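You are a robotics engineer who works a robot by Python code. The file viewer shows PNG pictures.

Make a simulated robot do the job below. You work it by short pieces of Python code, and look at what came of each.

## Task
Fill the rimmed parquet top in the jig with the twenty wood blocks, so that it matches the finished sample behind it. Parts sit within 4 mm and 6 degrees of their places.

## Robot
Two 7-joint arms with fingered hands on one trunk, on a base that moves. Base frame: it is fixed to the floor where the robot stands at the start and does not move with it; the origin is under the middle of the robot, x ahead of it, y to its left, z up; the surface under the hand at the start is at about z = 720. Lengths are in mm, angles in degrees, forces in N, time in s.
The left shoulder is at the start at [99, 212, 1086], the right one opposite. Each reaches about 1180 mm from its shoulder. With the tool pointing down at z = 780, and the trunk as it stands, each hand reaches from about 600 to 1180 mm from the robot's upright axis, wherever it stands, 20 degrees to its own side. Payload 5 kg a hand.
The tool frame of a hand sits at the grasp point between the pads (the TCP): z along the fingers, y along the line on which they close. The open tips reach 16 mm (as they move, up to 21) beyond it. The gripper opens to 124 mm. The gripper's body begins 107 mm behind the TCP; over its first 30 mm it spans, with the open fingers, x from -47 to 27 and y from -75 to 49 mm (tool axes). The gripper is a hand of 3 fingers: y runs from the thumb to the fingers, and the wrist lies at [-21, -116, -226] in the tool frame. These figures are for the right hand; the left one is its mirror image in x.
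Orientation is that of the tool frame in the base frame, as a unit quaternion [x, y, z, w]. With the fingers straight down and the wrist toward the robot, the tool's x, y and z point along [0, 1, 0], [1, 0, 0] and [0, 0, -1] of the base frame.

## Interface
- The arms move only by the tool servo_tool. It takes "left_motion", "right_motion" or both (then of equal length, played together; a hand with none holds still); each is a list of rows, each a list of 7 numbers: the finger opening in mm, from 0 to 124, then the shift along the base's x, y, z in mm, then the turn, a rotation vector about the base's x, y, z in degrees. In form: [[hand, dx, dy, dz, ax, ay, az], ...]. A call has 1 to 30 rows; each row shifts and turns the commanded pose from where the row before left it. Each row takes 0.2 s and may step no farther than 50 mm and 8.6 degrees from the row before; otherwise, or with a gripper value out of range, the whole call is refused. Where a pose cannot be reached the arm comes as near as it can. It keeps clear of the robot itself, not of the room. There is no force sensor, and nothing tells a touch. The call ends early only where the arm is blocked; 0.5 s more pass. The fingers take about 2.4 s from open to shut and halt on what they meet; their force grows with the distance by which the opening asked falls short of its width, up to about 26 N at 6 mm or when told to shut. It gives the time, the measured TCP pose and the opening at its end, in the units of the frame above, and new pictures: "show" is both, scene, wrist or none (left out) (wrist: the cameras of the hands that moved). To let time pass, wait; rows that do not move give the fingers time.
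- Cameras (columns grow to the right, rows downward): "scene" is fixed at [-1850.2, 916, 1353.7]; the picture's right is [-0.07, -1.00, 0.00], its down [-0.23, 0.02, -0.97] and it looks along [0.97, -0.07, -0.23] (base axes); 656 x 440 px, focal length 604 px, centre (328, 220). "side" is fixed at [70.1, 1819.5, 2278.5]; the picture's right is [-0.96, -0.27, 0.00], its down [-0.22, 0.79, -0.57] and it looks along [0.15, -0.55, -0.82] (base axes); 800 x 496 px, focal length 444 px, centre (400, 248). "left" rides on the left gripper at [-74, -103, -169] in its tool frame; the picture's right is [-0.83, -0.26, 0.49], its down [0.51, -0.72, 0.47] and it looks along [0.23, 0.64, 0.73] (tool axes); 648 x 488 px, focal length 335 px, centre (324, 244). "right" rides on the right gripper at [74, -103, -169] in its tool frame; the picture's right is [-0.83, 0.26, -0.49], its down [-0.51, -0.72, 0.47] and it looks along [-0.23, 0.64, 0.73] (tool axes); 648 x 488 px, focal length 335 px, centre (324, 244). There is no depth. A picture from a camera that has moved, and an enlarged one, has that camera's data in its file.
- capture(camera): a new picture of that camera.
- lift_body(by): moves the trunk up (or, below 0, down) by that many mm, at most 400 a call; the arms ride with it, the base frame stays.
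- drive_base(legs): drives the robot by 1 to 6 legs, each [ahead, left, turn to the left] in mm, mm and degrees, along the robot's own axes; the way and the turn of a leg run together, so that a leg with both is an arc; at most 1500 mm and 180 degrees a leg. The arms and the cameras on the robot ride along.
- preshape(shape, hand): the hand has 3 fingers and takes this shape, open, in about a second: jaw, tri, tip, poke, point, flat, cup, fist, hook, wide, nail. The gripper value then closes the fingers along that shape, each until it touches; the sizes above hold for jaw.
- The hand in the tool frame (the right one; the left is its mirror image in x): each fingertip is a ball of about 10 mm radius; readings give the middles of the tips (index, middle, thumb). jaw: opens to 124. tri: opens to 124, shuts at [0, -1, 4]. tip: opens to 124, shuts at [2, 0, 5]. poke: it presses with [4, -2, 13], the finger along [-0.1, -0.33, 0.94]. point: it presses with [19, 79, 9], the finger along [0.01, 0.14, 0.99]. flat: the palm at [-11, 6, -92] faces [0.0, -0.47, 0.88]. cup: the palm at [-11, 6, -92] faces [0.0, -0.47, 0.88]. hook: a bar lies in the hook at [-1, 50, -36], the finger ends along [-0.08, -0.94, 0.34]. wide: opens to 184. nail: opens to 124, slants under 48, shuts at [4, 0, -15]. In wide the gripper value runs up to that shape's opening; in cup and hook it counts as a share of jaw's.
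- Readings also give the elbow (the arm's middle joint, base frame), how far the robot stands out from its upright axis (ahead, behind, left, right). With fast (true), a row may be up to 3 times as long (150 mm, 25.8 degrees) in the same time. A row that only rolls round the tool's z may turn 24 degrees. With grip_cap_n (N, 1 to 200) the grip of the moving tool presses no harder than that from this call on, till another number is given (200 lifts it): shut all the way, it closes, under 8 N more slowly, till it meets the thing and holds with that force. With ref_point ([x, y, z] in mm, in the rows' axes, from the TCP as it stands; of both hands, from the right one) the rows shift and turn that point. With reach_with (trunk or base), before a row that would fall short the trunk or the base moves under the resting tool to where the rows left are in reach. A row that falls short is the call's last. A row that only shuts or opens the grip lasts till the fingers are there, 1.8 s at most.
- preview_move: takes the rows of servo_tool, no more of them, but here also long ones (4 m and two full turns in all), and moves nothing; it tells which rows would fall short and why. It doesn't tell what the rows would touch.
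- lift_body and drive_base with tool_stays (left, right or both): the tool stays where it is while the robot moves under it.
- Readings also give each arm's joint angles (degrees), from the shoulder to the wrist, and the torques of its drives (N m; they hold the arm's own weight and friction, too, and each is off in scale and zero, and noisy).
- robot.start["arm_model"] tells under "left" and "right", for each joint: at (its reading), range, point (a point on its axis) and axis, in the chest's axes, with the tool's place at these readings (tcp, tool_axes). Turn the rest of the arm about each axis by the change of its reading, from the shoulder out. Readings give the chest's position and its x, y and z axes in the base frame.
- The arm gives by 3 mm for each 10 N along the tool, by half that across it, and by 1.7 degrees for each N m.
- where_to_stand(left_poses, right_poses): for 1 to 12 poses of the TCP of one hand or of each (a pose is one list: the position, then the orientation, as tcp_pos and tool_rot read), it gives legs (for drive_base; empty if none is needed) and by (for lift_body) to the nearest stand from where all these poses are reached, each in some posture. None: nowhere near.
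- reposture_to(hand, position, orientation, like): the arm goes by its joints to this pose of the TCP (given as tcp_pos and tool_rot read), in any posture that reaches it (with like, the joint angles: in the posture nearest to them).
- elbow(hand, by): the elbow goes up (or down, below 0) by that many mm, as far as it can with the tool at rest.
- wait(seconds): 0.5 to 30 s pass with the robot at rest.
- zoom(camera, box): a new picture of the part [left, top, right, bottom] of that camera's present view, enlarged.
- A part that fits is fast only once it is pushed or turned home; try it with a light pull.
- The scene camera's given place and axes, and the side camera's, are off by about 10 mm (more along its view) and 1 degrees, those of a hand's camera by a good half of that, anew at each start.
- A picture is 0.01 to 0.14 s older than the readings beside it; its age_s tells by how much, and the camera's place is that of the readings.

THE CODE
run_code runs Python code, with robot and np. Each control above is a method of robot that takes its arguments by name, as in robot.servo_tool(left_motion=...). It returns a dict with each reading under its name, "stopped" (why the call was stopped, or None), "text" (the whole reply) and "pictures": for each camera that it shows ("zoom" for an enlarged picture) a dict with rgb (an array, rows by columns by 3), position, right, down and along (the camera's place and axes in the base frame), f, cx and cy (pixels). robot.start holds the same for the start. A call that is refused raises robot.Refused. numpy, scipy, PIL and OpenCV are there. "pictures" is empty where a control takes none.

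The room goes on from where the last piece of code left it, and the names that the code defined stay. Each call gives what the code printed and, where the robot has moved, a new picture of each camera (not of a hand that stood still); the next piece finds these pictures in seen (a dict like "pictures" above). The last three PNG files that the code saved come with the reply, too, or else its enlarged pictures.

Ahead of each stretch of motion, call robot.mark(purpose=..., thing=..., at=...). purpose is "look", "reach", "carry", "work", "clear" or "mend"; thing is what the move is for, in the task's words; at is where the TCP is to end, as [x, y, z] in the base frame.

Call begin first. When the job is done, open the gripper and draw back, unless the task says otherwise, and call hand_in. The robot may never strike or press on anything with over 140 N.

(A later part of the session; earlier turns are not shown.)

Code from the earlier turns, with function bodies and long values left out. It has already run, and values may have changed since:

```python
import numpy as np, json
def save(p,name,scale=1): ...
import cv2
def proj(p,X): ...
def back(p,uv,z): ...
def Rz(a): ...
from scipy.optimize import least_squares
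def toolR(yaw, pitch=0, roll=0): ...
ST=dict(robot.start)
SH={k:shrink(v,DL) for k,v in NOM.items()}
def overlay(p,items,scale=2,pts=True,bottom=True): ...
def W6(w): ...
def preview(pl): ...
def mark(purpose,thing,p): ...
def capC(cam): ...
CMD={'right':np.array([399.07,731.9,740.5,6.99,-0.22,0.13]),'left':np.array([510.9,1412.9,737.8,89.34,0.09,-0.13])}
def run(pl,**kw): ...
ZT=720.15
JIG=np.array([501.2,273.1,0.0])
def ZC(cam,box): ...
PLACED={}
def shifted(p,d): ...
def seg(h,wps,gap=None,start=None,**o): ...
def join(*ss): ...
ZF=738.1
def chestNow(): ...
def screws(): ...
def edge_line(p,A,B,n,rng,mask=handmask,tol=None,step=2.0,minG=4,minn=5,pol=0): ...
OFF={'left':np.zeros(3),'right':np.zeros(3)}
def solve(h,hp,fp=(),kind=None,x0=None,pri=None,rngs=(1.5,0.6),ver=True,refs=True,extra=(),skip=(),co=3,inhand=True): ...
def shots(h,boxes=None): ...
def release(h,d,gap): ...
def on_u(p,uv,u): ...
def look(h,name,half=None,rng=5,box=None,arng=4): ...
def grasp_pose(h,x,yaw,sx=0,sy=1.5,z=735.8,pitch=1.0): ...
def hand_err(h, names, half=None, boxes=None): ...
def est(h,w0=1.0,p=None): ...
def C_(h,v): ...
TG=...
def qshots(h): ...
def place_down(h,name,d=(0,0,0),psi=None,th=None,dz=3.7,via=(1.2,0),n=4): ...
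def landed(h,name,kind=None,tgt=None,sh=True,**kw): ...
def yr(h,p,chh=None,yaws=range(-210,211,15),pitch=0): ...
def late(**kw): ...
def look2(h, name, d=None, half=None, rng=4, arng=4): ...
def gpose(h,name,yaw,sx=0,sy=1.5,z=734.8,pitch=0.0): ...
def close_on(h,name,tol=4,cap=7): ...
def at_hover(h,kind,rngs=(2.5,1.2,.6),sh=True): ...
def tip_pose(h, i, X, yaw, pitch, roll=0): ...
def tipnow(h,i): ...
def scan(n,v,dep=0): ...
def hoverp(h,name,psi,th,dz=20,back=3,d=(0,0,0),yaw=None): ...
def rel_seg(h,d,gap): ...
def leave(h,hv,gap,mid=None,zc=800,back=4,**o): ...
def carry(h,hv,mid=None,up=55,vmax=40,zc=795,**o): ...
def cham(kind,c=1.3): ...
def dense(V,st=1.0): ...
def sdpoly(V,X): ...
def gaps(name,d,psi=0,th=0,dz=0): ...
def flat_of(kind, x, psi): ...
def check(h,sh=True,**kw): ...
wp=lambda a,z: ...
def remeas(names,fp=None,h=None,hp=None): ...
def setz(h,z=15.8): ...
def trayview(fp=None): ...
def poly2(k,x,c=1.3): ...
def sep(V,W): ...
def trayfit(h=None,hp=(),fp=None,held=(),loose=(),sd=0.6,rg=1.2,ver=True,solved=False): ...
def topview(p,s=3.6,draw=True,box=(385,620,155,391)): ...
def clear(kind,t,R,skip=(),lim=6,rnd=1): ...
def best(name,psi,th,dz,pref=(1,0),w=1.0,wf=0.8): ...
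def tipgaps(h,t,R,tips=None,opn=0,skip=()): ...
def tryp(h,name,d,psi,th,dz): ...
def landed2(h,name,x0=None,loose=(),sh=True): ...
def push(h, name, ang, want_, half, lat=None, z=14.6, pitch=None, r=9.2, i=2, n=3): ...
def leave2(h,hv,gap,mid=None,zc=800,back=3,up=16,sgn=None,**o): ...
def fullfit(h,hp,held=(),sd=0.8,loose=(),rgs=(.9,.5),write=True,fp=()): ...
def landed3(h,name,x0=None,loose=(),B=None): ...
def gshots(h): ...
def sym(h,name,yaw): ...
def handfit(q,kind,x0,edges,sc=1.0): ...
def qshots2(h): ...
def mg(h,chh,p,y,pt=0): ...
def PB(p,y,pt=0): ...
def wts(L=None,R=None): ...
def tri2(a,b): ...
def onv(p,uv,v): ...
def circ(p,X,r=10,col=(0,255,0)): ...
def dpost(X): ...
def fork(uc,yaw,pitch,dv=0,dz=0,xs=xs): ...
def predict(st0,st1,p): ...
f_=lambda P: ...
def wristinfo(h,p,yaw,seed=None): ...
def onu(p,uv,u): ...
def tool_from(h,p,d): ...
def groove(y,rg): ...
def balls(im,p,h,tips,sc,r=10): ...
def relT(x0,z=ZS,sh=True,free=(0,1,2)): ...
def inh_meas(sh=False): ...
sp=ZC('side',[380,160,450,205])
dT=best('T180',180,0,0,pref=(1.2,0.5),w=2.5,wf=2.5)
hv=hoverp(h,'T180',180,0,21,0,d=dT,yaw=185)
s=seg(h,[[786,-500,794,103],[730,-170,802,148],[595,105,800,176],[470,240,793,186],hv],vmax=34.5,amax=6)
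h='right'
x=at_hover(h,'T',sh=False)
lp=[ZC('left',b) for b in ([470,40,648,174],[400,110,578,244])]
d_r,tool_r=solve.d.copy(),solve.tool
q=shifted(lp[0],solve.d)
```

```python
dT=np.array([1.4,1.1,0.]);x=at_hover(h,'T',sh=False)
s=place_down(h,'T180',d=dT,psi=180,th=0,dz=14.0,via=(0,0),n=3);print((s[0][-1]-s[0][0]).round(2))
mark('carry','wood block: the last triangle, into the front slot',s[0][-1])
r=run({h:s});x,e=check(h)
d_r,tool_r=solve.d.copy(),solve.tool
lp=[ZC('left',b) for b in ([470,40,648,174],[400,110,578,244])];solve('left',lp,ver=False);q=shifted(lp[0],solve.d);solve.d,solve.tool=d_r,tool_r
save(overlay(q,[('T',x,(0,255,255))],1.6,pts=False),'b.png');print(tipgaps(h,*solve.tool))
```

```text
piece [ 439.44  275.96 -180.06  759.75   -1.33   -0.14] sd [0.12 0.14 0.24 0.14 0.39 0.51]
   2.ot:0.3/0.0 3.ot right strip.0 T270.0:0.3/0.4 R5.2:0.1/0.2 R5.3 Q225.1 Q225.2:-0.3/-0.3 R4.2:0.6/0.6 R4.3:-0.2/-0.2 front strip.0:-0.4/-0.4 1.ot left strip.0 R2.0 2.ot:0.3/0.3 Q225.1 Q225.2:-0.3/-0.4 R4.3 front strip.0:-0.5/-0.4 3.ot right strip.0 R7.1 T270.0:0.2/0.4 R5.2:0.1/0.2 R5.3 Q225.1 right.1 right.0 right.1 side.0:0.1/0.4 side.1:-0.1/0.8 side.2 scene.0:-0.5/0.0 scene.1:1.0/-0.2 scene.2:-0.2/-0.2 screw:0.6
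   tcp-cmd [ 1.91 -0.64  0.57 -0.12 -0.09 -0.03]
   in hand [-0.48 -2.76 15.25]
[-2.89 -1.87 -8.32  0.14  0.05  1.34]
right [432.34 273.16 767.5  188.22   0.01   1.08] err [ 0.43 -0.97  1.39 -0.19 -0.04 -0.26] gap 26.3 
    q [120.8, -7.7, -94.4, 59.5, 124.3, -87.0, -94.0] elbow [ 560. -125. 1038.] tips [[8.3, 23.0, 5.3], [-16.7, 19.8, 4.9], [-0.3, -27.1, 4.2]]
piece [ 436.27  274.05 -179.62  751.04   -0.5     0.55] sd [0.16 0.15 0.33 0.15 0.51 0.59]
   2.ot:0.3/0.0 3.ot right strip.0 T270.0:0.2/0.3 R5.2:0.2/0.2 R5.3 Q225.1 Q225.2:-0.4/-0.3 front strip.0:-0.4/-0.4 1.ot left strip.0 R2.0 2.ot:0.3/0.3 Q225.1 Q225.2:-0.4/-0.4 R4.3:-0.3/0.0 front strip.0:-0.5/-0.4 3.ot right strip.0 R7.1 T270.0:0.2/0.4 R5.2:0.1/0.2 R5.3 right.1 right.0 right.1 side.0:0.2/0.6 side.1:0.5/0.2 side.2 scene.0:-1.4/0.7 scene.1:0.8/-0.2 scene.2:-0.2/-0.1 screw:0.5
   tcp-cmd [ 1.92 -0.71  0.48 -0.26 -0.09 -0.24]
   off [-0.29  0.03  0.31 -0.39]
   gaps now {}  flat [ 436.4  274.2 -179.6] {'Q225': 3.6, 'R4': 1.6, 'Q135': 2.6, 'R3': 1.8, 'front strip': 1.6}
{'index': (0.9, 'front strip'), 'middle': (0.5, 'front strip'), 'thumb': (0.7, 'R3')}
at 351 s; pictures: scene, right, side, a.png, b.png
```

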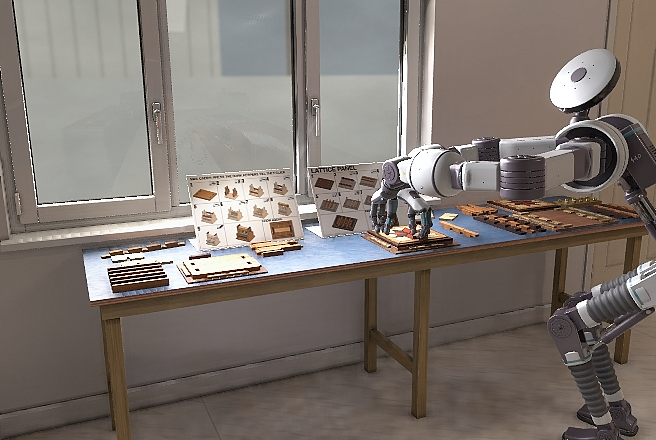

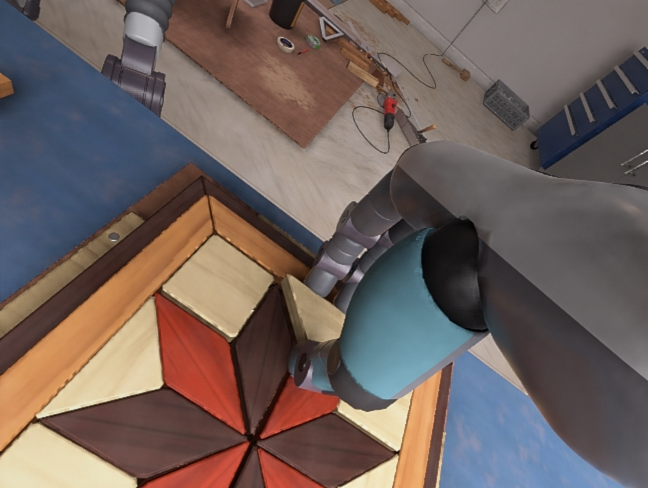

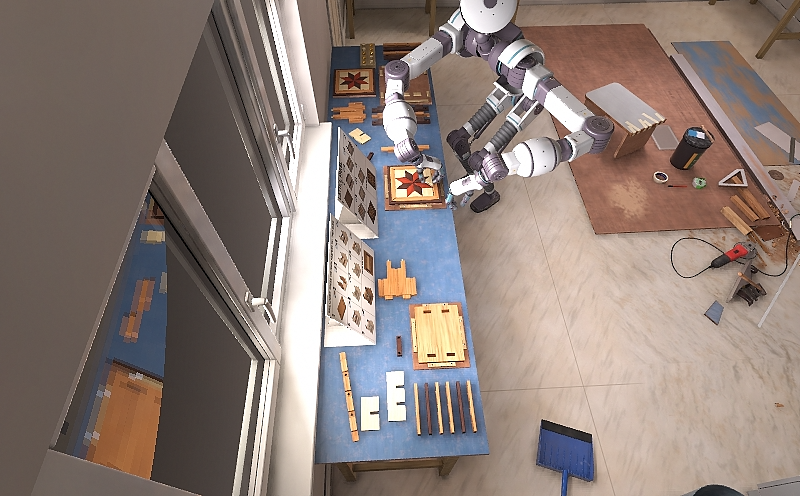

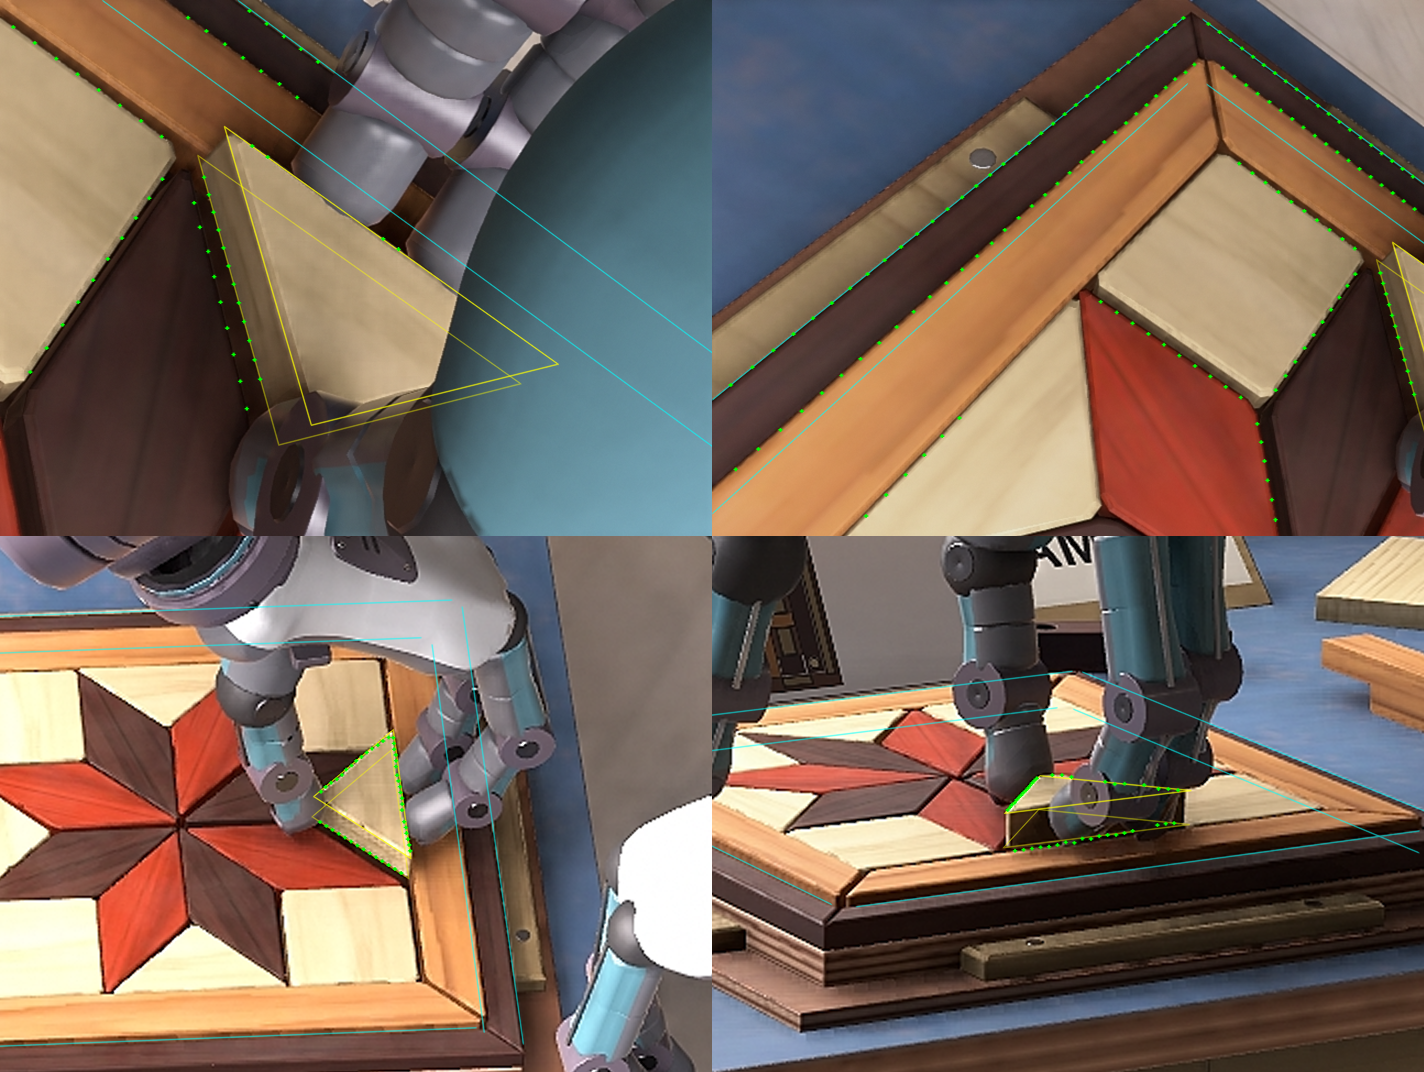

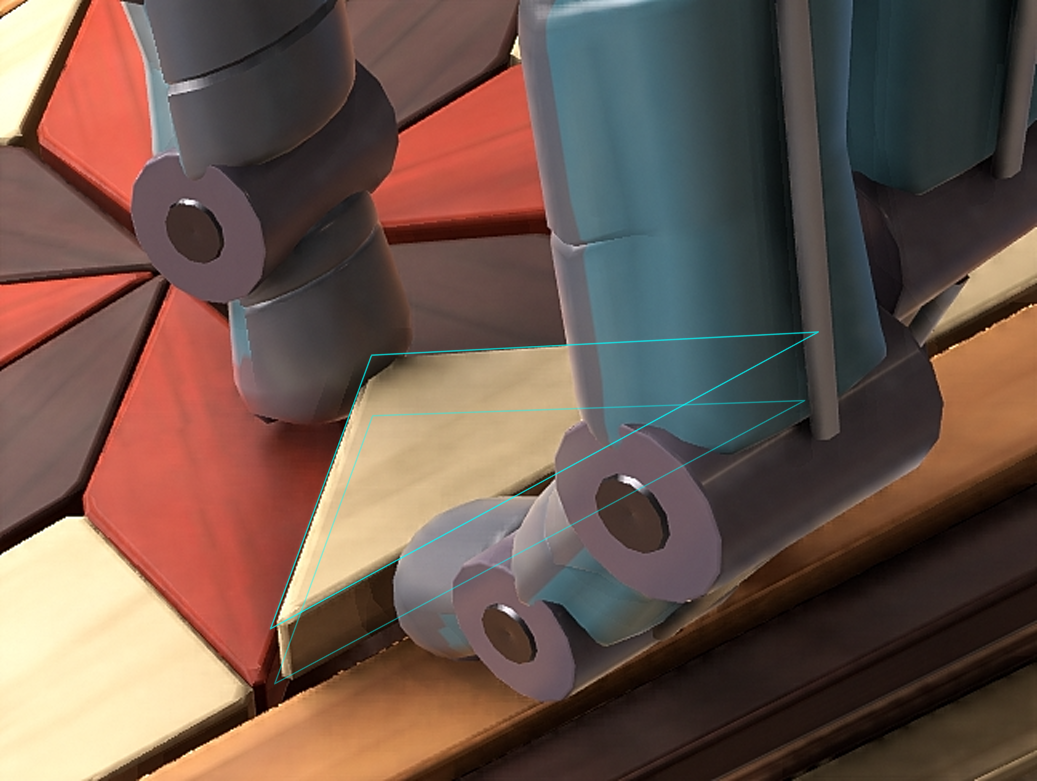

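```python
mark('clear','wood block: the last triangle, let go in the front slot',CMD[h])
r=release(h,[0,0,0],42)
lp=ZC('left',[470,40,648,174]);sp=ZC('side',[380,160,450,205]);rp=ZC('right',[200,230,420,396])
save(np.hstack([lp['rgb'],rp['rgb']]),'a.png',1.25);save(sp,'b.png',1.3)
```

```text
right [432.34 272.85 767.2  188.22   0.01   1.08] err [ 0.42 -1.29  1.09 -0.19 -0.04 -0.26] gap 44.3 
    q [120.8, -7.7, -94.4, 59.5, 124.2, -87.0, -94.0] elbow [ 560. -125. 1038.] tips [[8.0, 32.8, 5.4], [-16.3, 30.3, 5.3], [-0.3, -33.5, 3.9]]
at 353 s; pictures: scene, right, side, a.png, b.png
```

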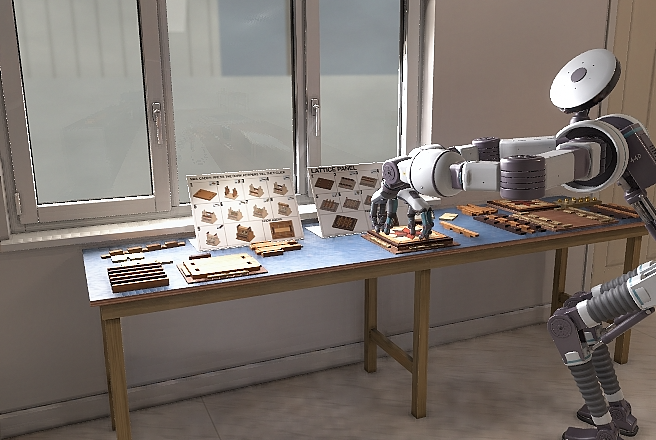

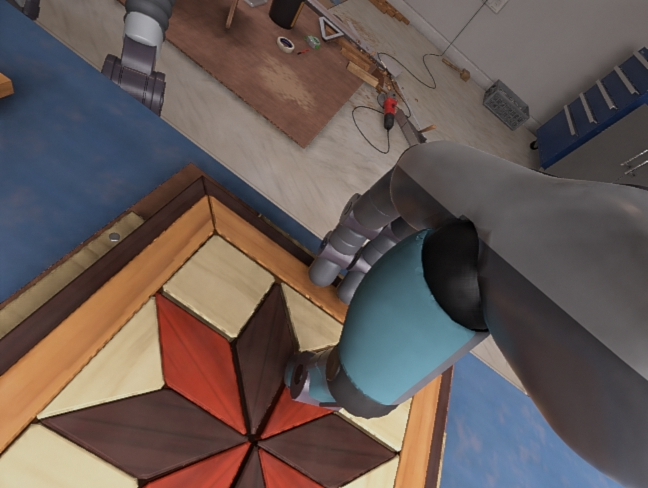

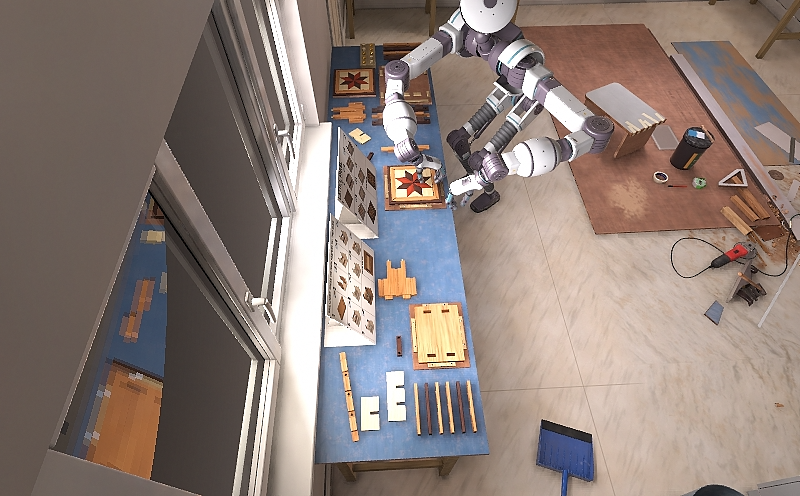

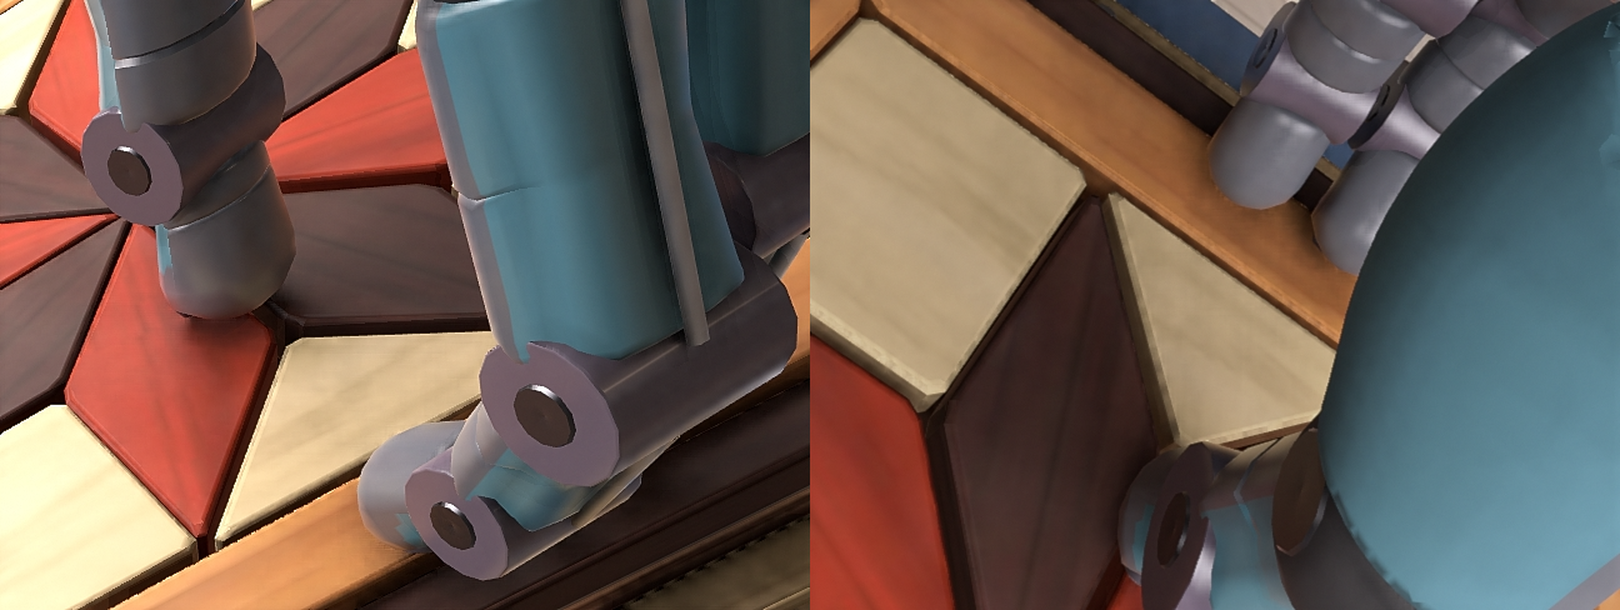

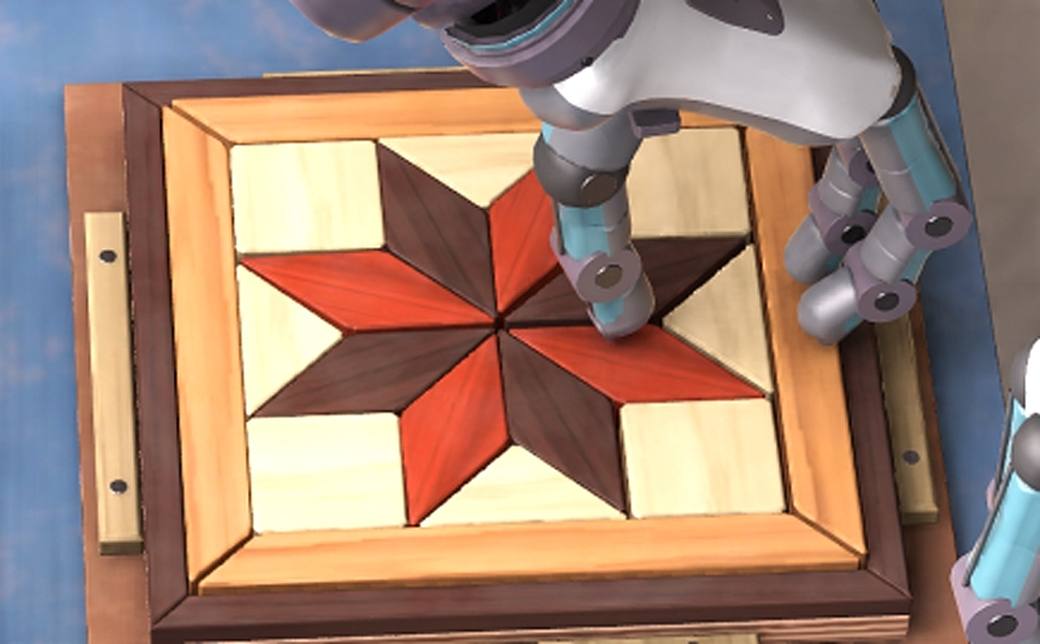

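```python
PLACED['T180']=('T',np.r_[TG['T180'][1][:3]+[0.7,1.1,0],ZF,0,0])
hp=[ZC('right',b) for b in ([100,150,320,316],[0,230,200,380],[140,270,340,420],[0,350,184,488],[150,350,334,488],[280,360,450,488])]
solve('right',hp,ver=True);fullfit('right',hp,loose=['T180'],sd=.5,rgs=(1.2,.8,.5));XR=dict(fullfit.X)
lp=[ZC('left',b) for b in ([470,40,648,174],[400,0,578,134],[400,110,578,244],[340,60,500,180])]
```

```text
2.ot:0.4/0.2 3.ot right strip.0 R5.3 Q225.1:-0.3/-0.3 Q225.2:-0.4/-0.3 R4.3:-0.4/-0.4 front strip.0:-0.3/-0.3 3.ot right strip.0 T270.0:0.2/0.3 R5.3 R5.2:0.1/0.2 R5.3 Q225.1:-0.3/-0.2 R4.2:0.6/0.5 R4.3:-0.4/-0.4 T270.0:0.2/0.5 R7.1 R5.2:0.1/0.2 R4.2:0.6/0.5 1.ot left strip.0 R2.0 screw:0.6 screw:0.6
   tcp-cmd [ 1.93 -1.02  0.14 -0.25 -0.12 -0.24]
cam [ 0.18 -0.38  0.33 -0.04 -0.02 -0.03] rim [((2, 'ot'), [0.1, -0.0]), ((3, 'ot'), [0.1, 0.1]), ((3, 'ot'), [0.1, 0.0]), ((1, 'ot'), [-0.0, -0.0])] screws [[0.4, 0.5], [0.3, 0.6]]
Q45          off [1.7 1.1 0. ] |2.0| sd [0.3 0.5] moved [-0.1 -0.1 -0.1] 
T0           off [ 1.7  2.4 -0. ] |2.9| sd [0.3 0.5] moved [-0.1 -0.   0.1] 
R0           off [1.3 1.5 0.6] |2.0| sd [0.4 0.4] moved [ 0.3 -0.2  0.1] 1:0.2
Q315         off [1.6 0.4 0.2] |1.6| sd [0.1 0.2] moved [-0.1  0.9  0.2] 2:0.1 3:0.2
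T90          off [ 0.8  1.4 -0.2] |1.6| sd [0.5 0.3] moved [ 0.   0.3 -0.2] 0:0.0
left strip   off [ 1.   0.9 -0. ] |1.4| sd [0.5 0.2] moved [ 0.  -0.1  0. ] 0:0.0
back strip   off [ 0.9 -0.1  0. ] |0.9| sd [0.1 0.5] moved [-0.1 -0.  -0. ] 
right strip  off [-0.2 -0.3  0.1] |0.3| sd [0.2 0.1] moved [-0.3  0.1  0. ] 0:0.0 3:0.2 0:0.0 0:0.0
R1           off [2.4 1.8 0.9] |3.0| sd [0.2 0.5] moved [ 0.1 -0.1  0.3] 1:0.1 1:0.0
R7           off [1.6 0.6 1.2] |1.7| sd [0.5 0.3] moved [-0.   0.1 -0.1] 1:0.0
T270         off [ 4.  -0.7 -0.3] |4.1| sd [0.1 0.1] moved [ 0.3  0.2 -0.3] 0:0.2 0:0.2 2:0.2 2:0.2 0:0.5 2:0.1 2:0.2
R6           off [ 2.3 -0.3  0.3] |2.3| sd [0.1 0.2] moved [0.  0.2 0.2] 2:0.1 1:0.4 3:0.1 1:0.5 2:0.0
R5           off [ 2.7 -2.7 -0.2] |3.8| sd [0.1 0.1] moved [-0.3 -0.  -0.2] 3:0.0 3:0.1 2:0.2 3:0.1 2:0.1
Q225         off [ 0.8 -0.2 -0.9] |0.9| sd [0.2 0.1] moved [-0.6  0.3 -0.2] 1:0.1 2:0.2 3:0.4 3:0.1 1:0.1 3:0.1
R4           off [ 3.2  0.3 -1.6] |3.3| sd [0.3 0.2] moved [-0.  -0.4 -0.4] 3:0.1 2:0.0 3:0.1 2:0.1
R2           off [ 3.2 -0.3  0.4] |3.2| sd [0.2 0.2] moved [ 0.1 -0.1 -0.1] 0:0.0 3:0.0
Q135         off [ 2.   1.4 -0. ] |2.4| sd [0.5 0.2] moved [-0.   0.1  0. ] 1:0.0
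R3           off [1.9 1.7 0.2] |2.5| sd [0.4 0.4] moved [-0.2 -0.2 -0.1] 2:0.0 2:0.0 2:0.0
front strip  off [-0.3 -0.4 -0. ] |0.6| sd [0.2 0.5] moved [-0.6 -0.  -0. ] 0:0.1
T180         off [0.5 1.1 0. ] |1.2| sd [0.2 2.5] moved [-0.2 -0.   0. ] 0:0.0 0:0.0
at 353 s; pictures: 1431_zoom.png, 1432_zoom.png, 1433_zoom.png
```

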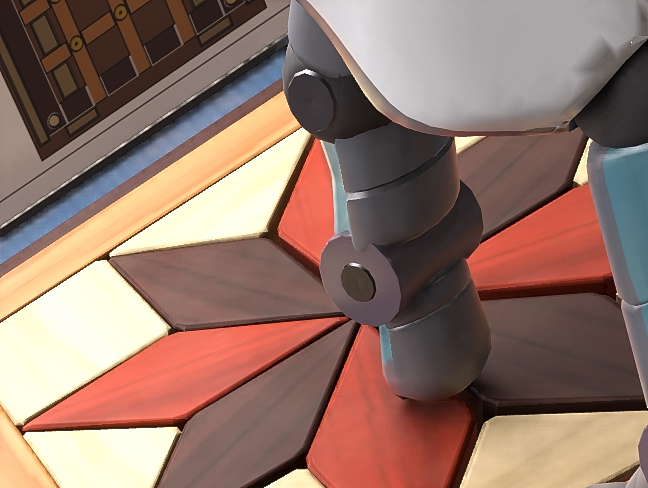

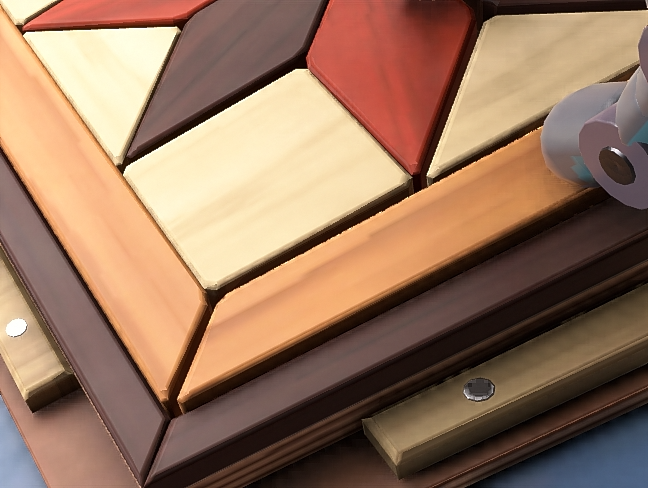

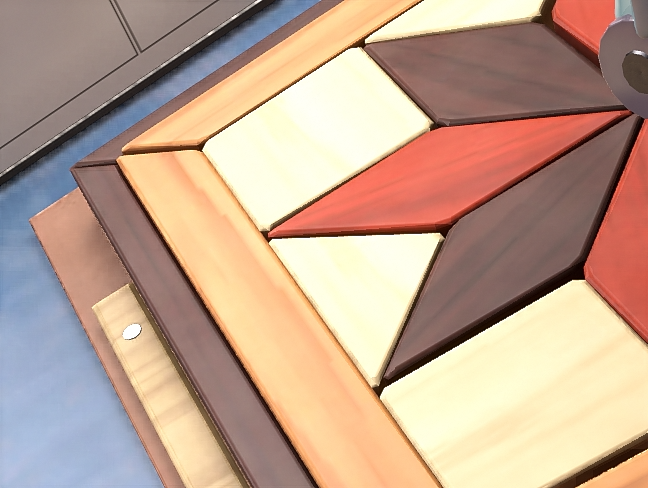

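```python
def simpush(P0,pusher,dist,mu=.4,muf=.4,step=.2):
    # pusher: (name, point uv, direction); quasi-static with Coulomb friction
    names=list(P0);K=[P0[n][0] for n in names];X=np.array([P0[n][1][:3] for n in names],float);n=len(K)
    pts=[];W=[]
    for k in K:
        V=np.array(SH[k],float);A=.5*abs(np.sum(V[:,0]*np.roll(V[:,1],-1)-V[:,1]*np.roll(V[:,0],-1)));c=V.mean(0)
        pts.append(c+(V-c)*.8);W.append(A/2400/len(V))
    ip=names.index(pusher[0]);pp=np.array(pusher[1],float);pd=np.array(pusher[2],float)
    def row(i,P,d):
        r=np.zeros(3*n);q=P-X[i,:2];r[3*i:3*i+3]=[d[0],d[1],(q[0]*d[1]-q[1]*d[0])/50];return r
    for st in range(int(round(dist/step))):
        PV=[cham(k,1.3)@Rz(np.radians(x[2]))[:2,:2].T+x[:2] for k,x in zip(K,X)];Nn=[];Tt=[];G=[]
        for i in range(n):
            for j in range(n):
                if i==j or (K[i]!='S' and K[j]!='S' and np.linalg.norm(X[i,:2]-X[j,:2])>95): continue
                E=np.roll(PV[j],-1,0)-PV[j];Nr=np.c_[E[:,1],-E[:,0]]/np.linalg.norm(E,axis=1)[:,None]
                D=np.einsum('vek,ek->ve',PV[i][:,None]-PV[j][None],Nr)
                e=D.min(0).argmax();sp_=D.min(0).max()
                if sp_>.8: continue
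                for v in range(len(PV[i])):
                    if D[v].max()<.8:
                        e=D[v].argmax()
                        if np.linalg.norm(E[e])<5 and D[:,e].min()<sp_-.05: continue
                        if D[:,e].min()<-.6: continue
                        nn=Nr[e];tt=np.array([-nn[1],nn[0]]);P=PV[i][v]
                        Nn.append(row(i,P,nn)-row(j,P,nn));Tt.append(row(i,P,tt)-row(j,P,tt));G.append(max(D[v,e],0))
            for P in PV[i]:
                for nn in np.array([[1,0],[-1,0],[0,1],[0,-1.]]):
                    g=107.9+(P-JIG[:2])@nn
                    if g<.8: Nn.append(row(i,P,nn));Tt.append(row(i,P,np.array([-nn[1],nn[0]])));G.append(max(g,0))
        Nn.append(row(ip,pp,pd));Tt.append(row(ip,pp,np.array([-pd[1],pd[0]])));G.append(-step);pp=pp+pd*step
        Nn,Tt,G=map(np.array,(Nn,Tt,G));Fx=[];Fy=[];Fw=[]
        for i in range(n):
            for q in pts[i]@Rz(np.radians(X[i,2]))[:2,:2].T+X[i,:2]: Fx.append(row(i,q,[1,0]));Fy.append(row(i,q,[0,1]));Fw.append(W[i]*muf)
        Fx,Fy,Fw=map(np.array,(Fx,Fy,Fw));d=np.zeros(3*n);lam=np.zeros(len(G));kk=300;Nf=lam.copy()
        for it in range(60):
            eps=max(.004,.1*.8**it);w=Fw/np.sqrt((Fx@d)**2+(Fy@d)**2+eps**2);wt=mu*Nf/np.sqrt((Tt@d)**2+eps**2)
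            H=Fx.T@(w[:,None]*Fx)+Fy.T@(w[:,None]*Fy)+Tt.T@(wt[:,None]*Tt)
            for j in range(12):
                a=(lam/kk-(G+Nn@d))>0;d2=np.linalg.solve(H+kk*Nn[a].T@Nn[a],Nn[a].T@(lam[a]-kk*G[a]))
                done=np.array_equal(a,(lam/kk-(G+Nn@d2))>0);d=d2
                if done: break
            lam=np.maximum(0,lam-kk*(G+Nn@d));Nf=.7*Nf+.3*lam
        D=d.reshape(-1,3);X[:,:2]+=D[:,:2];X[:,2]+=np.degrees(D[:,2]/50)
    return {m:(k,np.r_[x,ZF,0,0]) for m,k,x in zip(names,K,X)},lam[-1]
def rep(P,top=6):
    o={n:(x[:3]-TG[n][1][:3]) for n,(k,x) in P.items()}
    return ' '.join(f"{n}({e[0]:.1f},{e[1]:.1f})={np.hypot(*e[:2]):.1f}" for n,e in sorted(o.items(),key=lambda a:-np.hypot(*a[1][:2]))[:top])
print(rep(PLACED))
for mu in (.2,.6):
    for v in (235,255,273):
        for dist in (2,3):
            P,F=simpush(PLACED,('back strip',(610.8,v),(-1,0)),dist,mu=mu,muf=mu);print(mu,v,dist,'F %.1f'%(F*.2),rep(P),'| strip',(P['back strip'][1][:3]-TG['back strip'][1][:3]).round(1))
```

```text
T270(4.0,-0.7)=4.1 R5(2.7,-2.7)=3.8 R4(3.2,0.3)=3.3 R2(3.2,-0.3)=3.2 R1(2.4,1.8)=3.0 T0(1.7,2.4)=2.9
0.2 235 2 F 0.4 T270(3.0,-0.8)=3.2 R4(2.8,0.3)=2.8 R1(1.6,2.1)=2.6 R5(1.0,-2.3)=2.6 R3(1.8,1.7)=2.5 R2(2.4,0.0)=2.4 | strip [-0.6 -0.1 -0.9]
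0.2 235 3 F 0.5 T270(2.6,-1.0)=2.8 R1(1.2,2.3)=2.6 Q135(2.0,1.4)=2.4 R3(1.8,1.6)=2.4 R4(2.3,0.4)=2.4 Q315(-1.8,1.2)=2.2 | strip [-1.3  0.  -1.3]
0.2 255 2 F 0.4 T270(2.8,-0.9)=2.9 R1(1.1,2.3)=2.5 R4(2.5,0.2)=2.5 R5(0.8,-2.3)=2.4 Q135(2.0,1.4)=2.4 R3(1.7,1.6)=2.4 | strip [-0.9 -0.  -0.7]
0.2 255 3 F 0.6 R1(0.2,2.4)=2.4 Q135(1.8,1.5)=2.3 T270(2.0,-1.1)=2.3 R0(0.4,2.2)=2.3 R5(-0.2,-2.1)=2.1 Q315(-1.9,0.9)=2.1 | strip [-1.9 -0.  -0.7]
0.2 273 2 F 0.5 R4(3.1,0.5)=3.1 R5(1.1,-2.6)=2.8 T270(2.5,-0.9)=2.6 Q135(2.0,1.4)=2.4 R1(0.5,2.0)=2.0 R0(0.8,1.9)=2.0 | strip [-1.1 -0.2 -0. ]
0.2 273 3 F 0.6 R4(2.8,0.7)=2.9 R5(0.0,-2.3)=2.3 T270(1.9,-1.3)=2.3 R1(-0.4,2.2)=2.2 back strip(-2.1,-0.2)=2.1 T0(-1.3,1.5)=2.0 | strip [-2.1 -0.2 -0.2]
0.6 235 2 F 1.3 T270(3.0,-0.7)=3.1 R4(2.8,0.3)=2.8 T0(0.2,2.7)=2.7 R1(1.6,2.2)=2.7 R3(1.9,1.7)=2.5 Q135(2.0,1.4)=2.4 | strip [-0.6 -0.  -0.8]
0.6 235 3 F 1.7 T0(-0.6,2.9)=2.9 R1(0.9,2.5)=2.7 T270(2.5,-0.9)=2.6 R3(1.8,1.7)=2.4 Q135(2.0,1.4)=2.4 R0(-0.4,2.2)=2.3 | strip [-1.4  0.  -1.1]
0.6 255 2 F 1.4 T270(2.6,-0.8)=2.7 T0(-0.2,2.6)=2.6 R1(0.9,2.3)=2.5 R5(0.9,-2.3)=2.5 Q135(2.0,1.4)=2.4 R4(2.4,0.1)=2.4 | strip [-1.  -0.1 -0.4]
0.6 255 3 F 1.9 T0(-1.1,2.7)=3.0 R1(0.1,2.5)=2.5 Q135(1.7,1.6)=2.3 R0(-0.8,2.2)=2.3 T270(1.9,-0.9)=2.1 Q315(-1.8,0.9)=2.0 | strip [-1.9 -0.  -0.7]
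0.6 273 2 F 1.5 R4(3.0,0.4)=3.0 R5(1.1,-2.6)=2.8 T270(2.4,-0.8)=2.6 Q135(1.9,1.4)=2.4 T0(-0.3,2.4)=2.4 R1(0.5,2.0)=2.0 | strip [-1.1 -0.1 -0. ]
0.6 273 3 F 1.9 R4(2.7,0.5)=2.7 T0(-1.3,2.3)=2.7 R5(0.0,-2.3)=2.3 R1(-0.4,2.1)=2.2 back strip(-2.1,-0.2)=2.1 R0(-0.7,2.0)=2.1 | strip [-2.1 -0.2 -0.1]
at 353 s; pictures: none, as the robot has not moved
```

```python
sc=capC('scene');sd_=capC('side')
def tri(a,ua,b,ub):
    def f(X): return np.r_[proj(a,X)-ua,proj(b,X)-ub]
    s=least_squares(f,[800,400,900.]);return s.x.round(0),np.abs(s.fun).max().round(1)
print('top left',tri(sc,np.array([307,167.5]),sd_,np.array([338,199.])),'top right',tri(sc,np.array([404,162.]),sd_,np.array([339,127.])))
print('foot',back(sd_,np.array([377.5,238.]),ZT).round(0),back(sc,np.array([322,237.]),ZT).round(0))
OFF['left']=np.array([.8,-.5,-1.2])
hvL=tip_pose('left',2,[623.5,258,ZF+32],0,-12);print(hvL.round(1),mg('left',chestNow(),hvL[:3],0,-12))
c0=CMD['right'];s0=seg('right',[c0+W6([0,0,16])],n=1)
R=join(s0,seg('right',[[440,255,825,184,0,0],[500,80,862,130,0,0],[560,-40,870,85,0,0]],start=s0[0][-1]))
L=seg('left',[[430,420,832,2,-3,0],[600,280,815,0,-11,0],hvL],vmax=42)
pl=late(left=L,right=R);print(len(L[1]),len(R[1]));preview(pl)
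print(np.c_[pl['left'][0][:,:3],pl['right'][0][:,:4]].round(0))
```

```text
top left (array([822., 568., 986.]), np.float64(0.4)) top right (array([830., 117., 970.]), np.float64(2.2))
foot [681. 563. 720.] [702. 557. 720.]
[640.4 258.3 770.6   0.  -12.    0. ] 38
12 17
17 rows: every row is in reach
left fingertips at the last pose, as now bent (base frame): [[538.0, 448.0, 763.0], [531.0, 470.0, 764.0], [505.0, 445.0, 772.0]]
right fingertips at the last pose, as now bent (base frame): [[528.0, 171.0, 866.0], [552.0, 176.0, 866.0], [552.0, 109.0, 867.0]]
[[330. 480. 830. 432. 274. 766. 188.]
 [330. 480. 830. 432. 274. 782. 188.]
 [330. 480. 830. 435. 267. 795. 187.]
 [330. 480. 830. 442. 249. 813. 181.]
 [330. 480. 830. 451. 223. 827. 174.]
 [330. 480. 830. 459. 199. 836. 167.]
 [342. 473. 830. 468. 174. 842. 159.]
 [366. 458. 830. 476. 150. 847. 152.]
 [399. 437. 830. 485. 127. 851. 144.]
 [431. 414. 829. 494. 104. 855. 137.]
 [463. 391. 828. 503.  82. 858. 129.]
 [495. 366. 825. 512.  60. 861. 122.]
 [525. 341. 822. 522.  39. 863. 114.]
 [556. 317. 817. 531.  19. 865. 107.]
 [587. 294. 808. 541.  -2. 867.  99.]
 [616. 273. 792. 551. -22. 869.  92.]
 [633. 262. 779. 557. -34. 870.  87.]
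 [640. 258. 771. 560. -40. 870.  85.]]
at 353 s; pictures: scene, side
```

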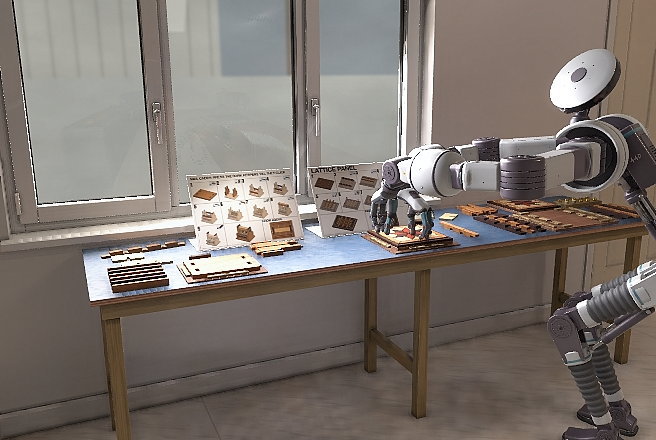

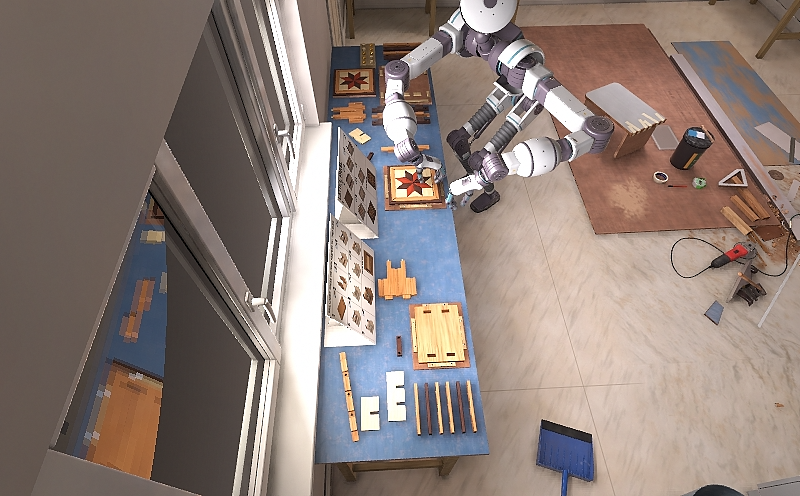

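```python
p=ZC('left',[230,0,470,180]);im=p['rgb'].copy()
for u,c in ((670,(255,0,0)),(680,(0,255,0)),(690,(0,0,255))):
    q=proj(p,np.array([[u,v,ZT] for v in (250,560)],float));cv2.line(im,tuple(q[0].astype(int)),tuple(q[1].astype(int)),c,1,cv2.LINE_AA)
q=proj(p,np.array([[680,565,ZT],[822,568,986]],float));cv2.line(im,tuple(q[0].astype(int)),tuple(q[1].astype(int)),(255,0,255),1,cv2.LINE_AA)
save(im,'a.png',1.6)
```

```text
at 353 s; pictures: a.png
```

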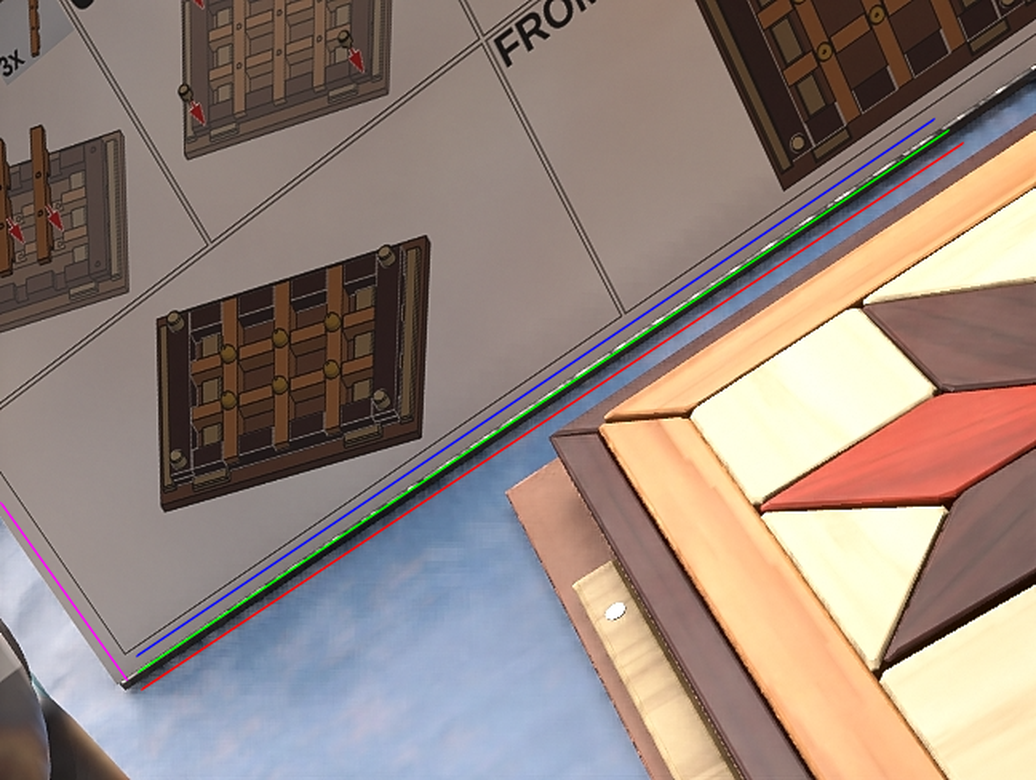

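```python
pit=-11;hvL=np.r_[np.array([622.5,258,ZF+30])-toolR(0,pit)@np.array([0,-14.3,3.6])-OFF['left'],0,pit,0];print(hvL.round(1))
L=seg('left',[[430,420,832,2,-3,0],[600,280,815,0,-10,0],hvL],vmax=40,gap=6)
pl=late(left=L,right=R)
mark('reach','wood block: back border strip, to ease the pattern onto its place',hvL)
r=run(pl)
h='left';hp=[ZC(h,b) for b in ([300,280,560,476],[420,230,648,402],[420,330,630,488],[130,340,326,488])]
solve(h,hp,ver=True);OFF[h]=solve.tool[0]-CMD[h][:3];print('thumb',tipnow(h,2).round(1),tipnow(h,2)[2]-ZF)
save(ZC('side',[360,155,440,205]),'a.png',1.3);save(ZC('scene',[345,190,435,250]),'b.png',1.5);save(ZC('right',[200,60,400,210]),'c.png',1.5)
```

```text
[636.4 258.5 769.4   0.  -11.    0. ]
left [635.86 257.68 770.1    0.05 -11.08   0.12] err [-0.57 -0.82  0.67  0.05 -0.08  0.12] gap 6.0 
    q [122.8, 47.6, -94.3, 95.3, 77.7, -59.2, 21.8] elbow [ 137.  383. 1065.] tips [[-7.3, 12.6, 4.0], [14.6, 12.6, 4.6], [-0.3, -14.2, 4.8]]
right [558.48 -42.94 869.    84.82   0.25   0.2 ] err [-1.52 -2.94 -1.   -0.18  0.25  0.2 ] gap 42.9 
    q [147.3, 49.7, -113.3, 128.6, 78.9, -42.1, 29.4] elbow [ 647. -587. 1192.] tips [[7.8, 29.7, 5.4], [-16.4, 30.1, 4.6], [1.3, -32.3, 2.2]]
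   0.ot 3.ot back strip.0 right strip.0 R7.0:0.3/0.4 0.ot 3.ot back strip.0 right strip.0 3.ot right strip.0:0.2/-0.1 0.ot 1.ot2 left strip.0 back strip.0:0.2/0.3 screw:0.7 screw:0.6 screw:0.6
   tcp-cmd [-1.09 -0.73 -1.47 -0.01 -0.29  0.16]
thumb [620.5 257.5 766. ] 28.532026560192776
at 357 s; pictures: scene, right, left, side, a.png, b.png, c.png
```

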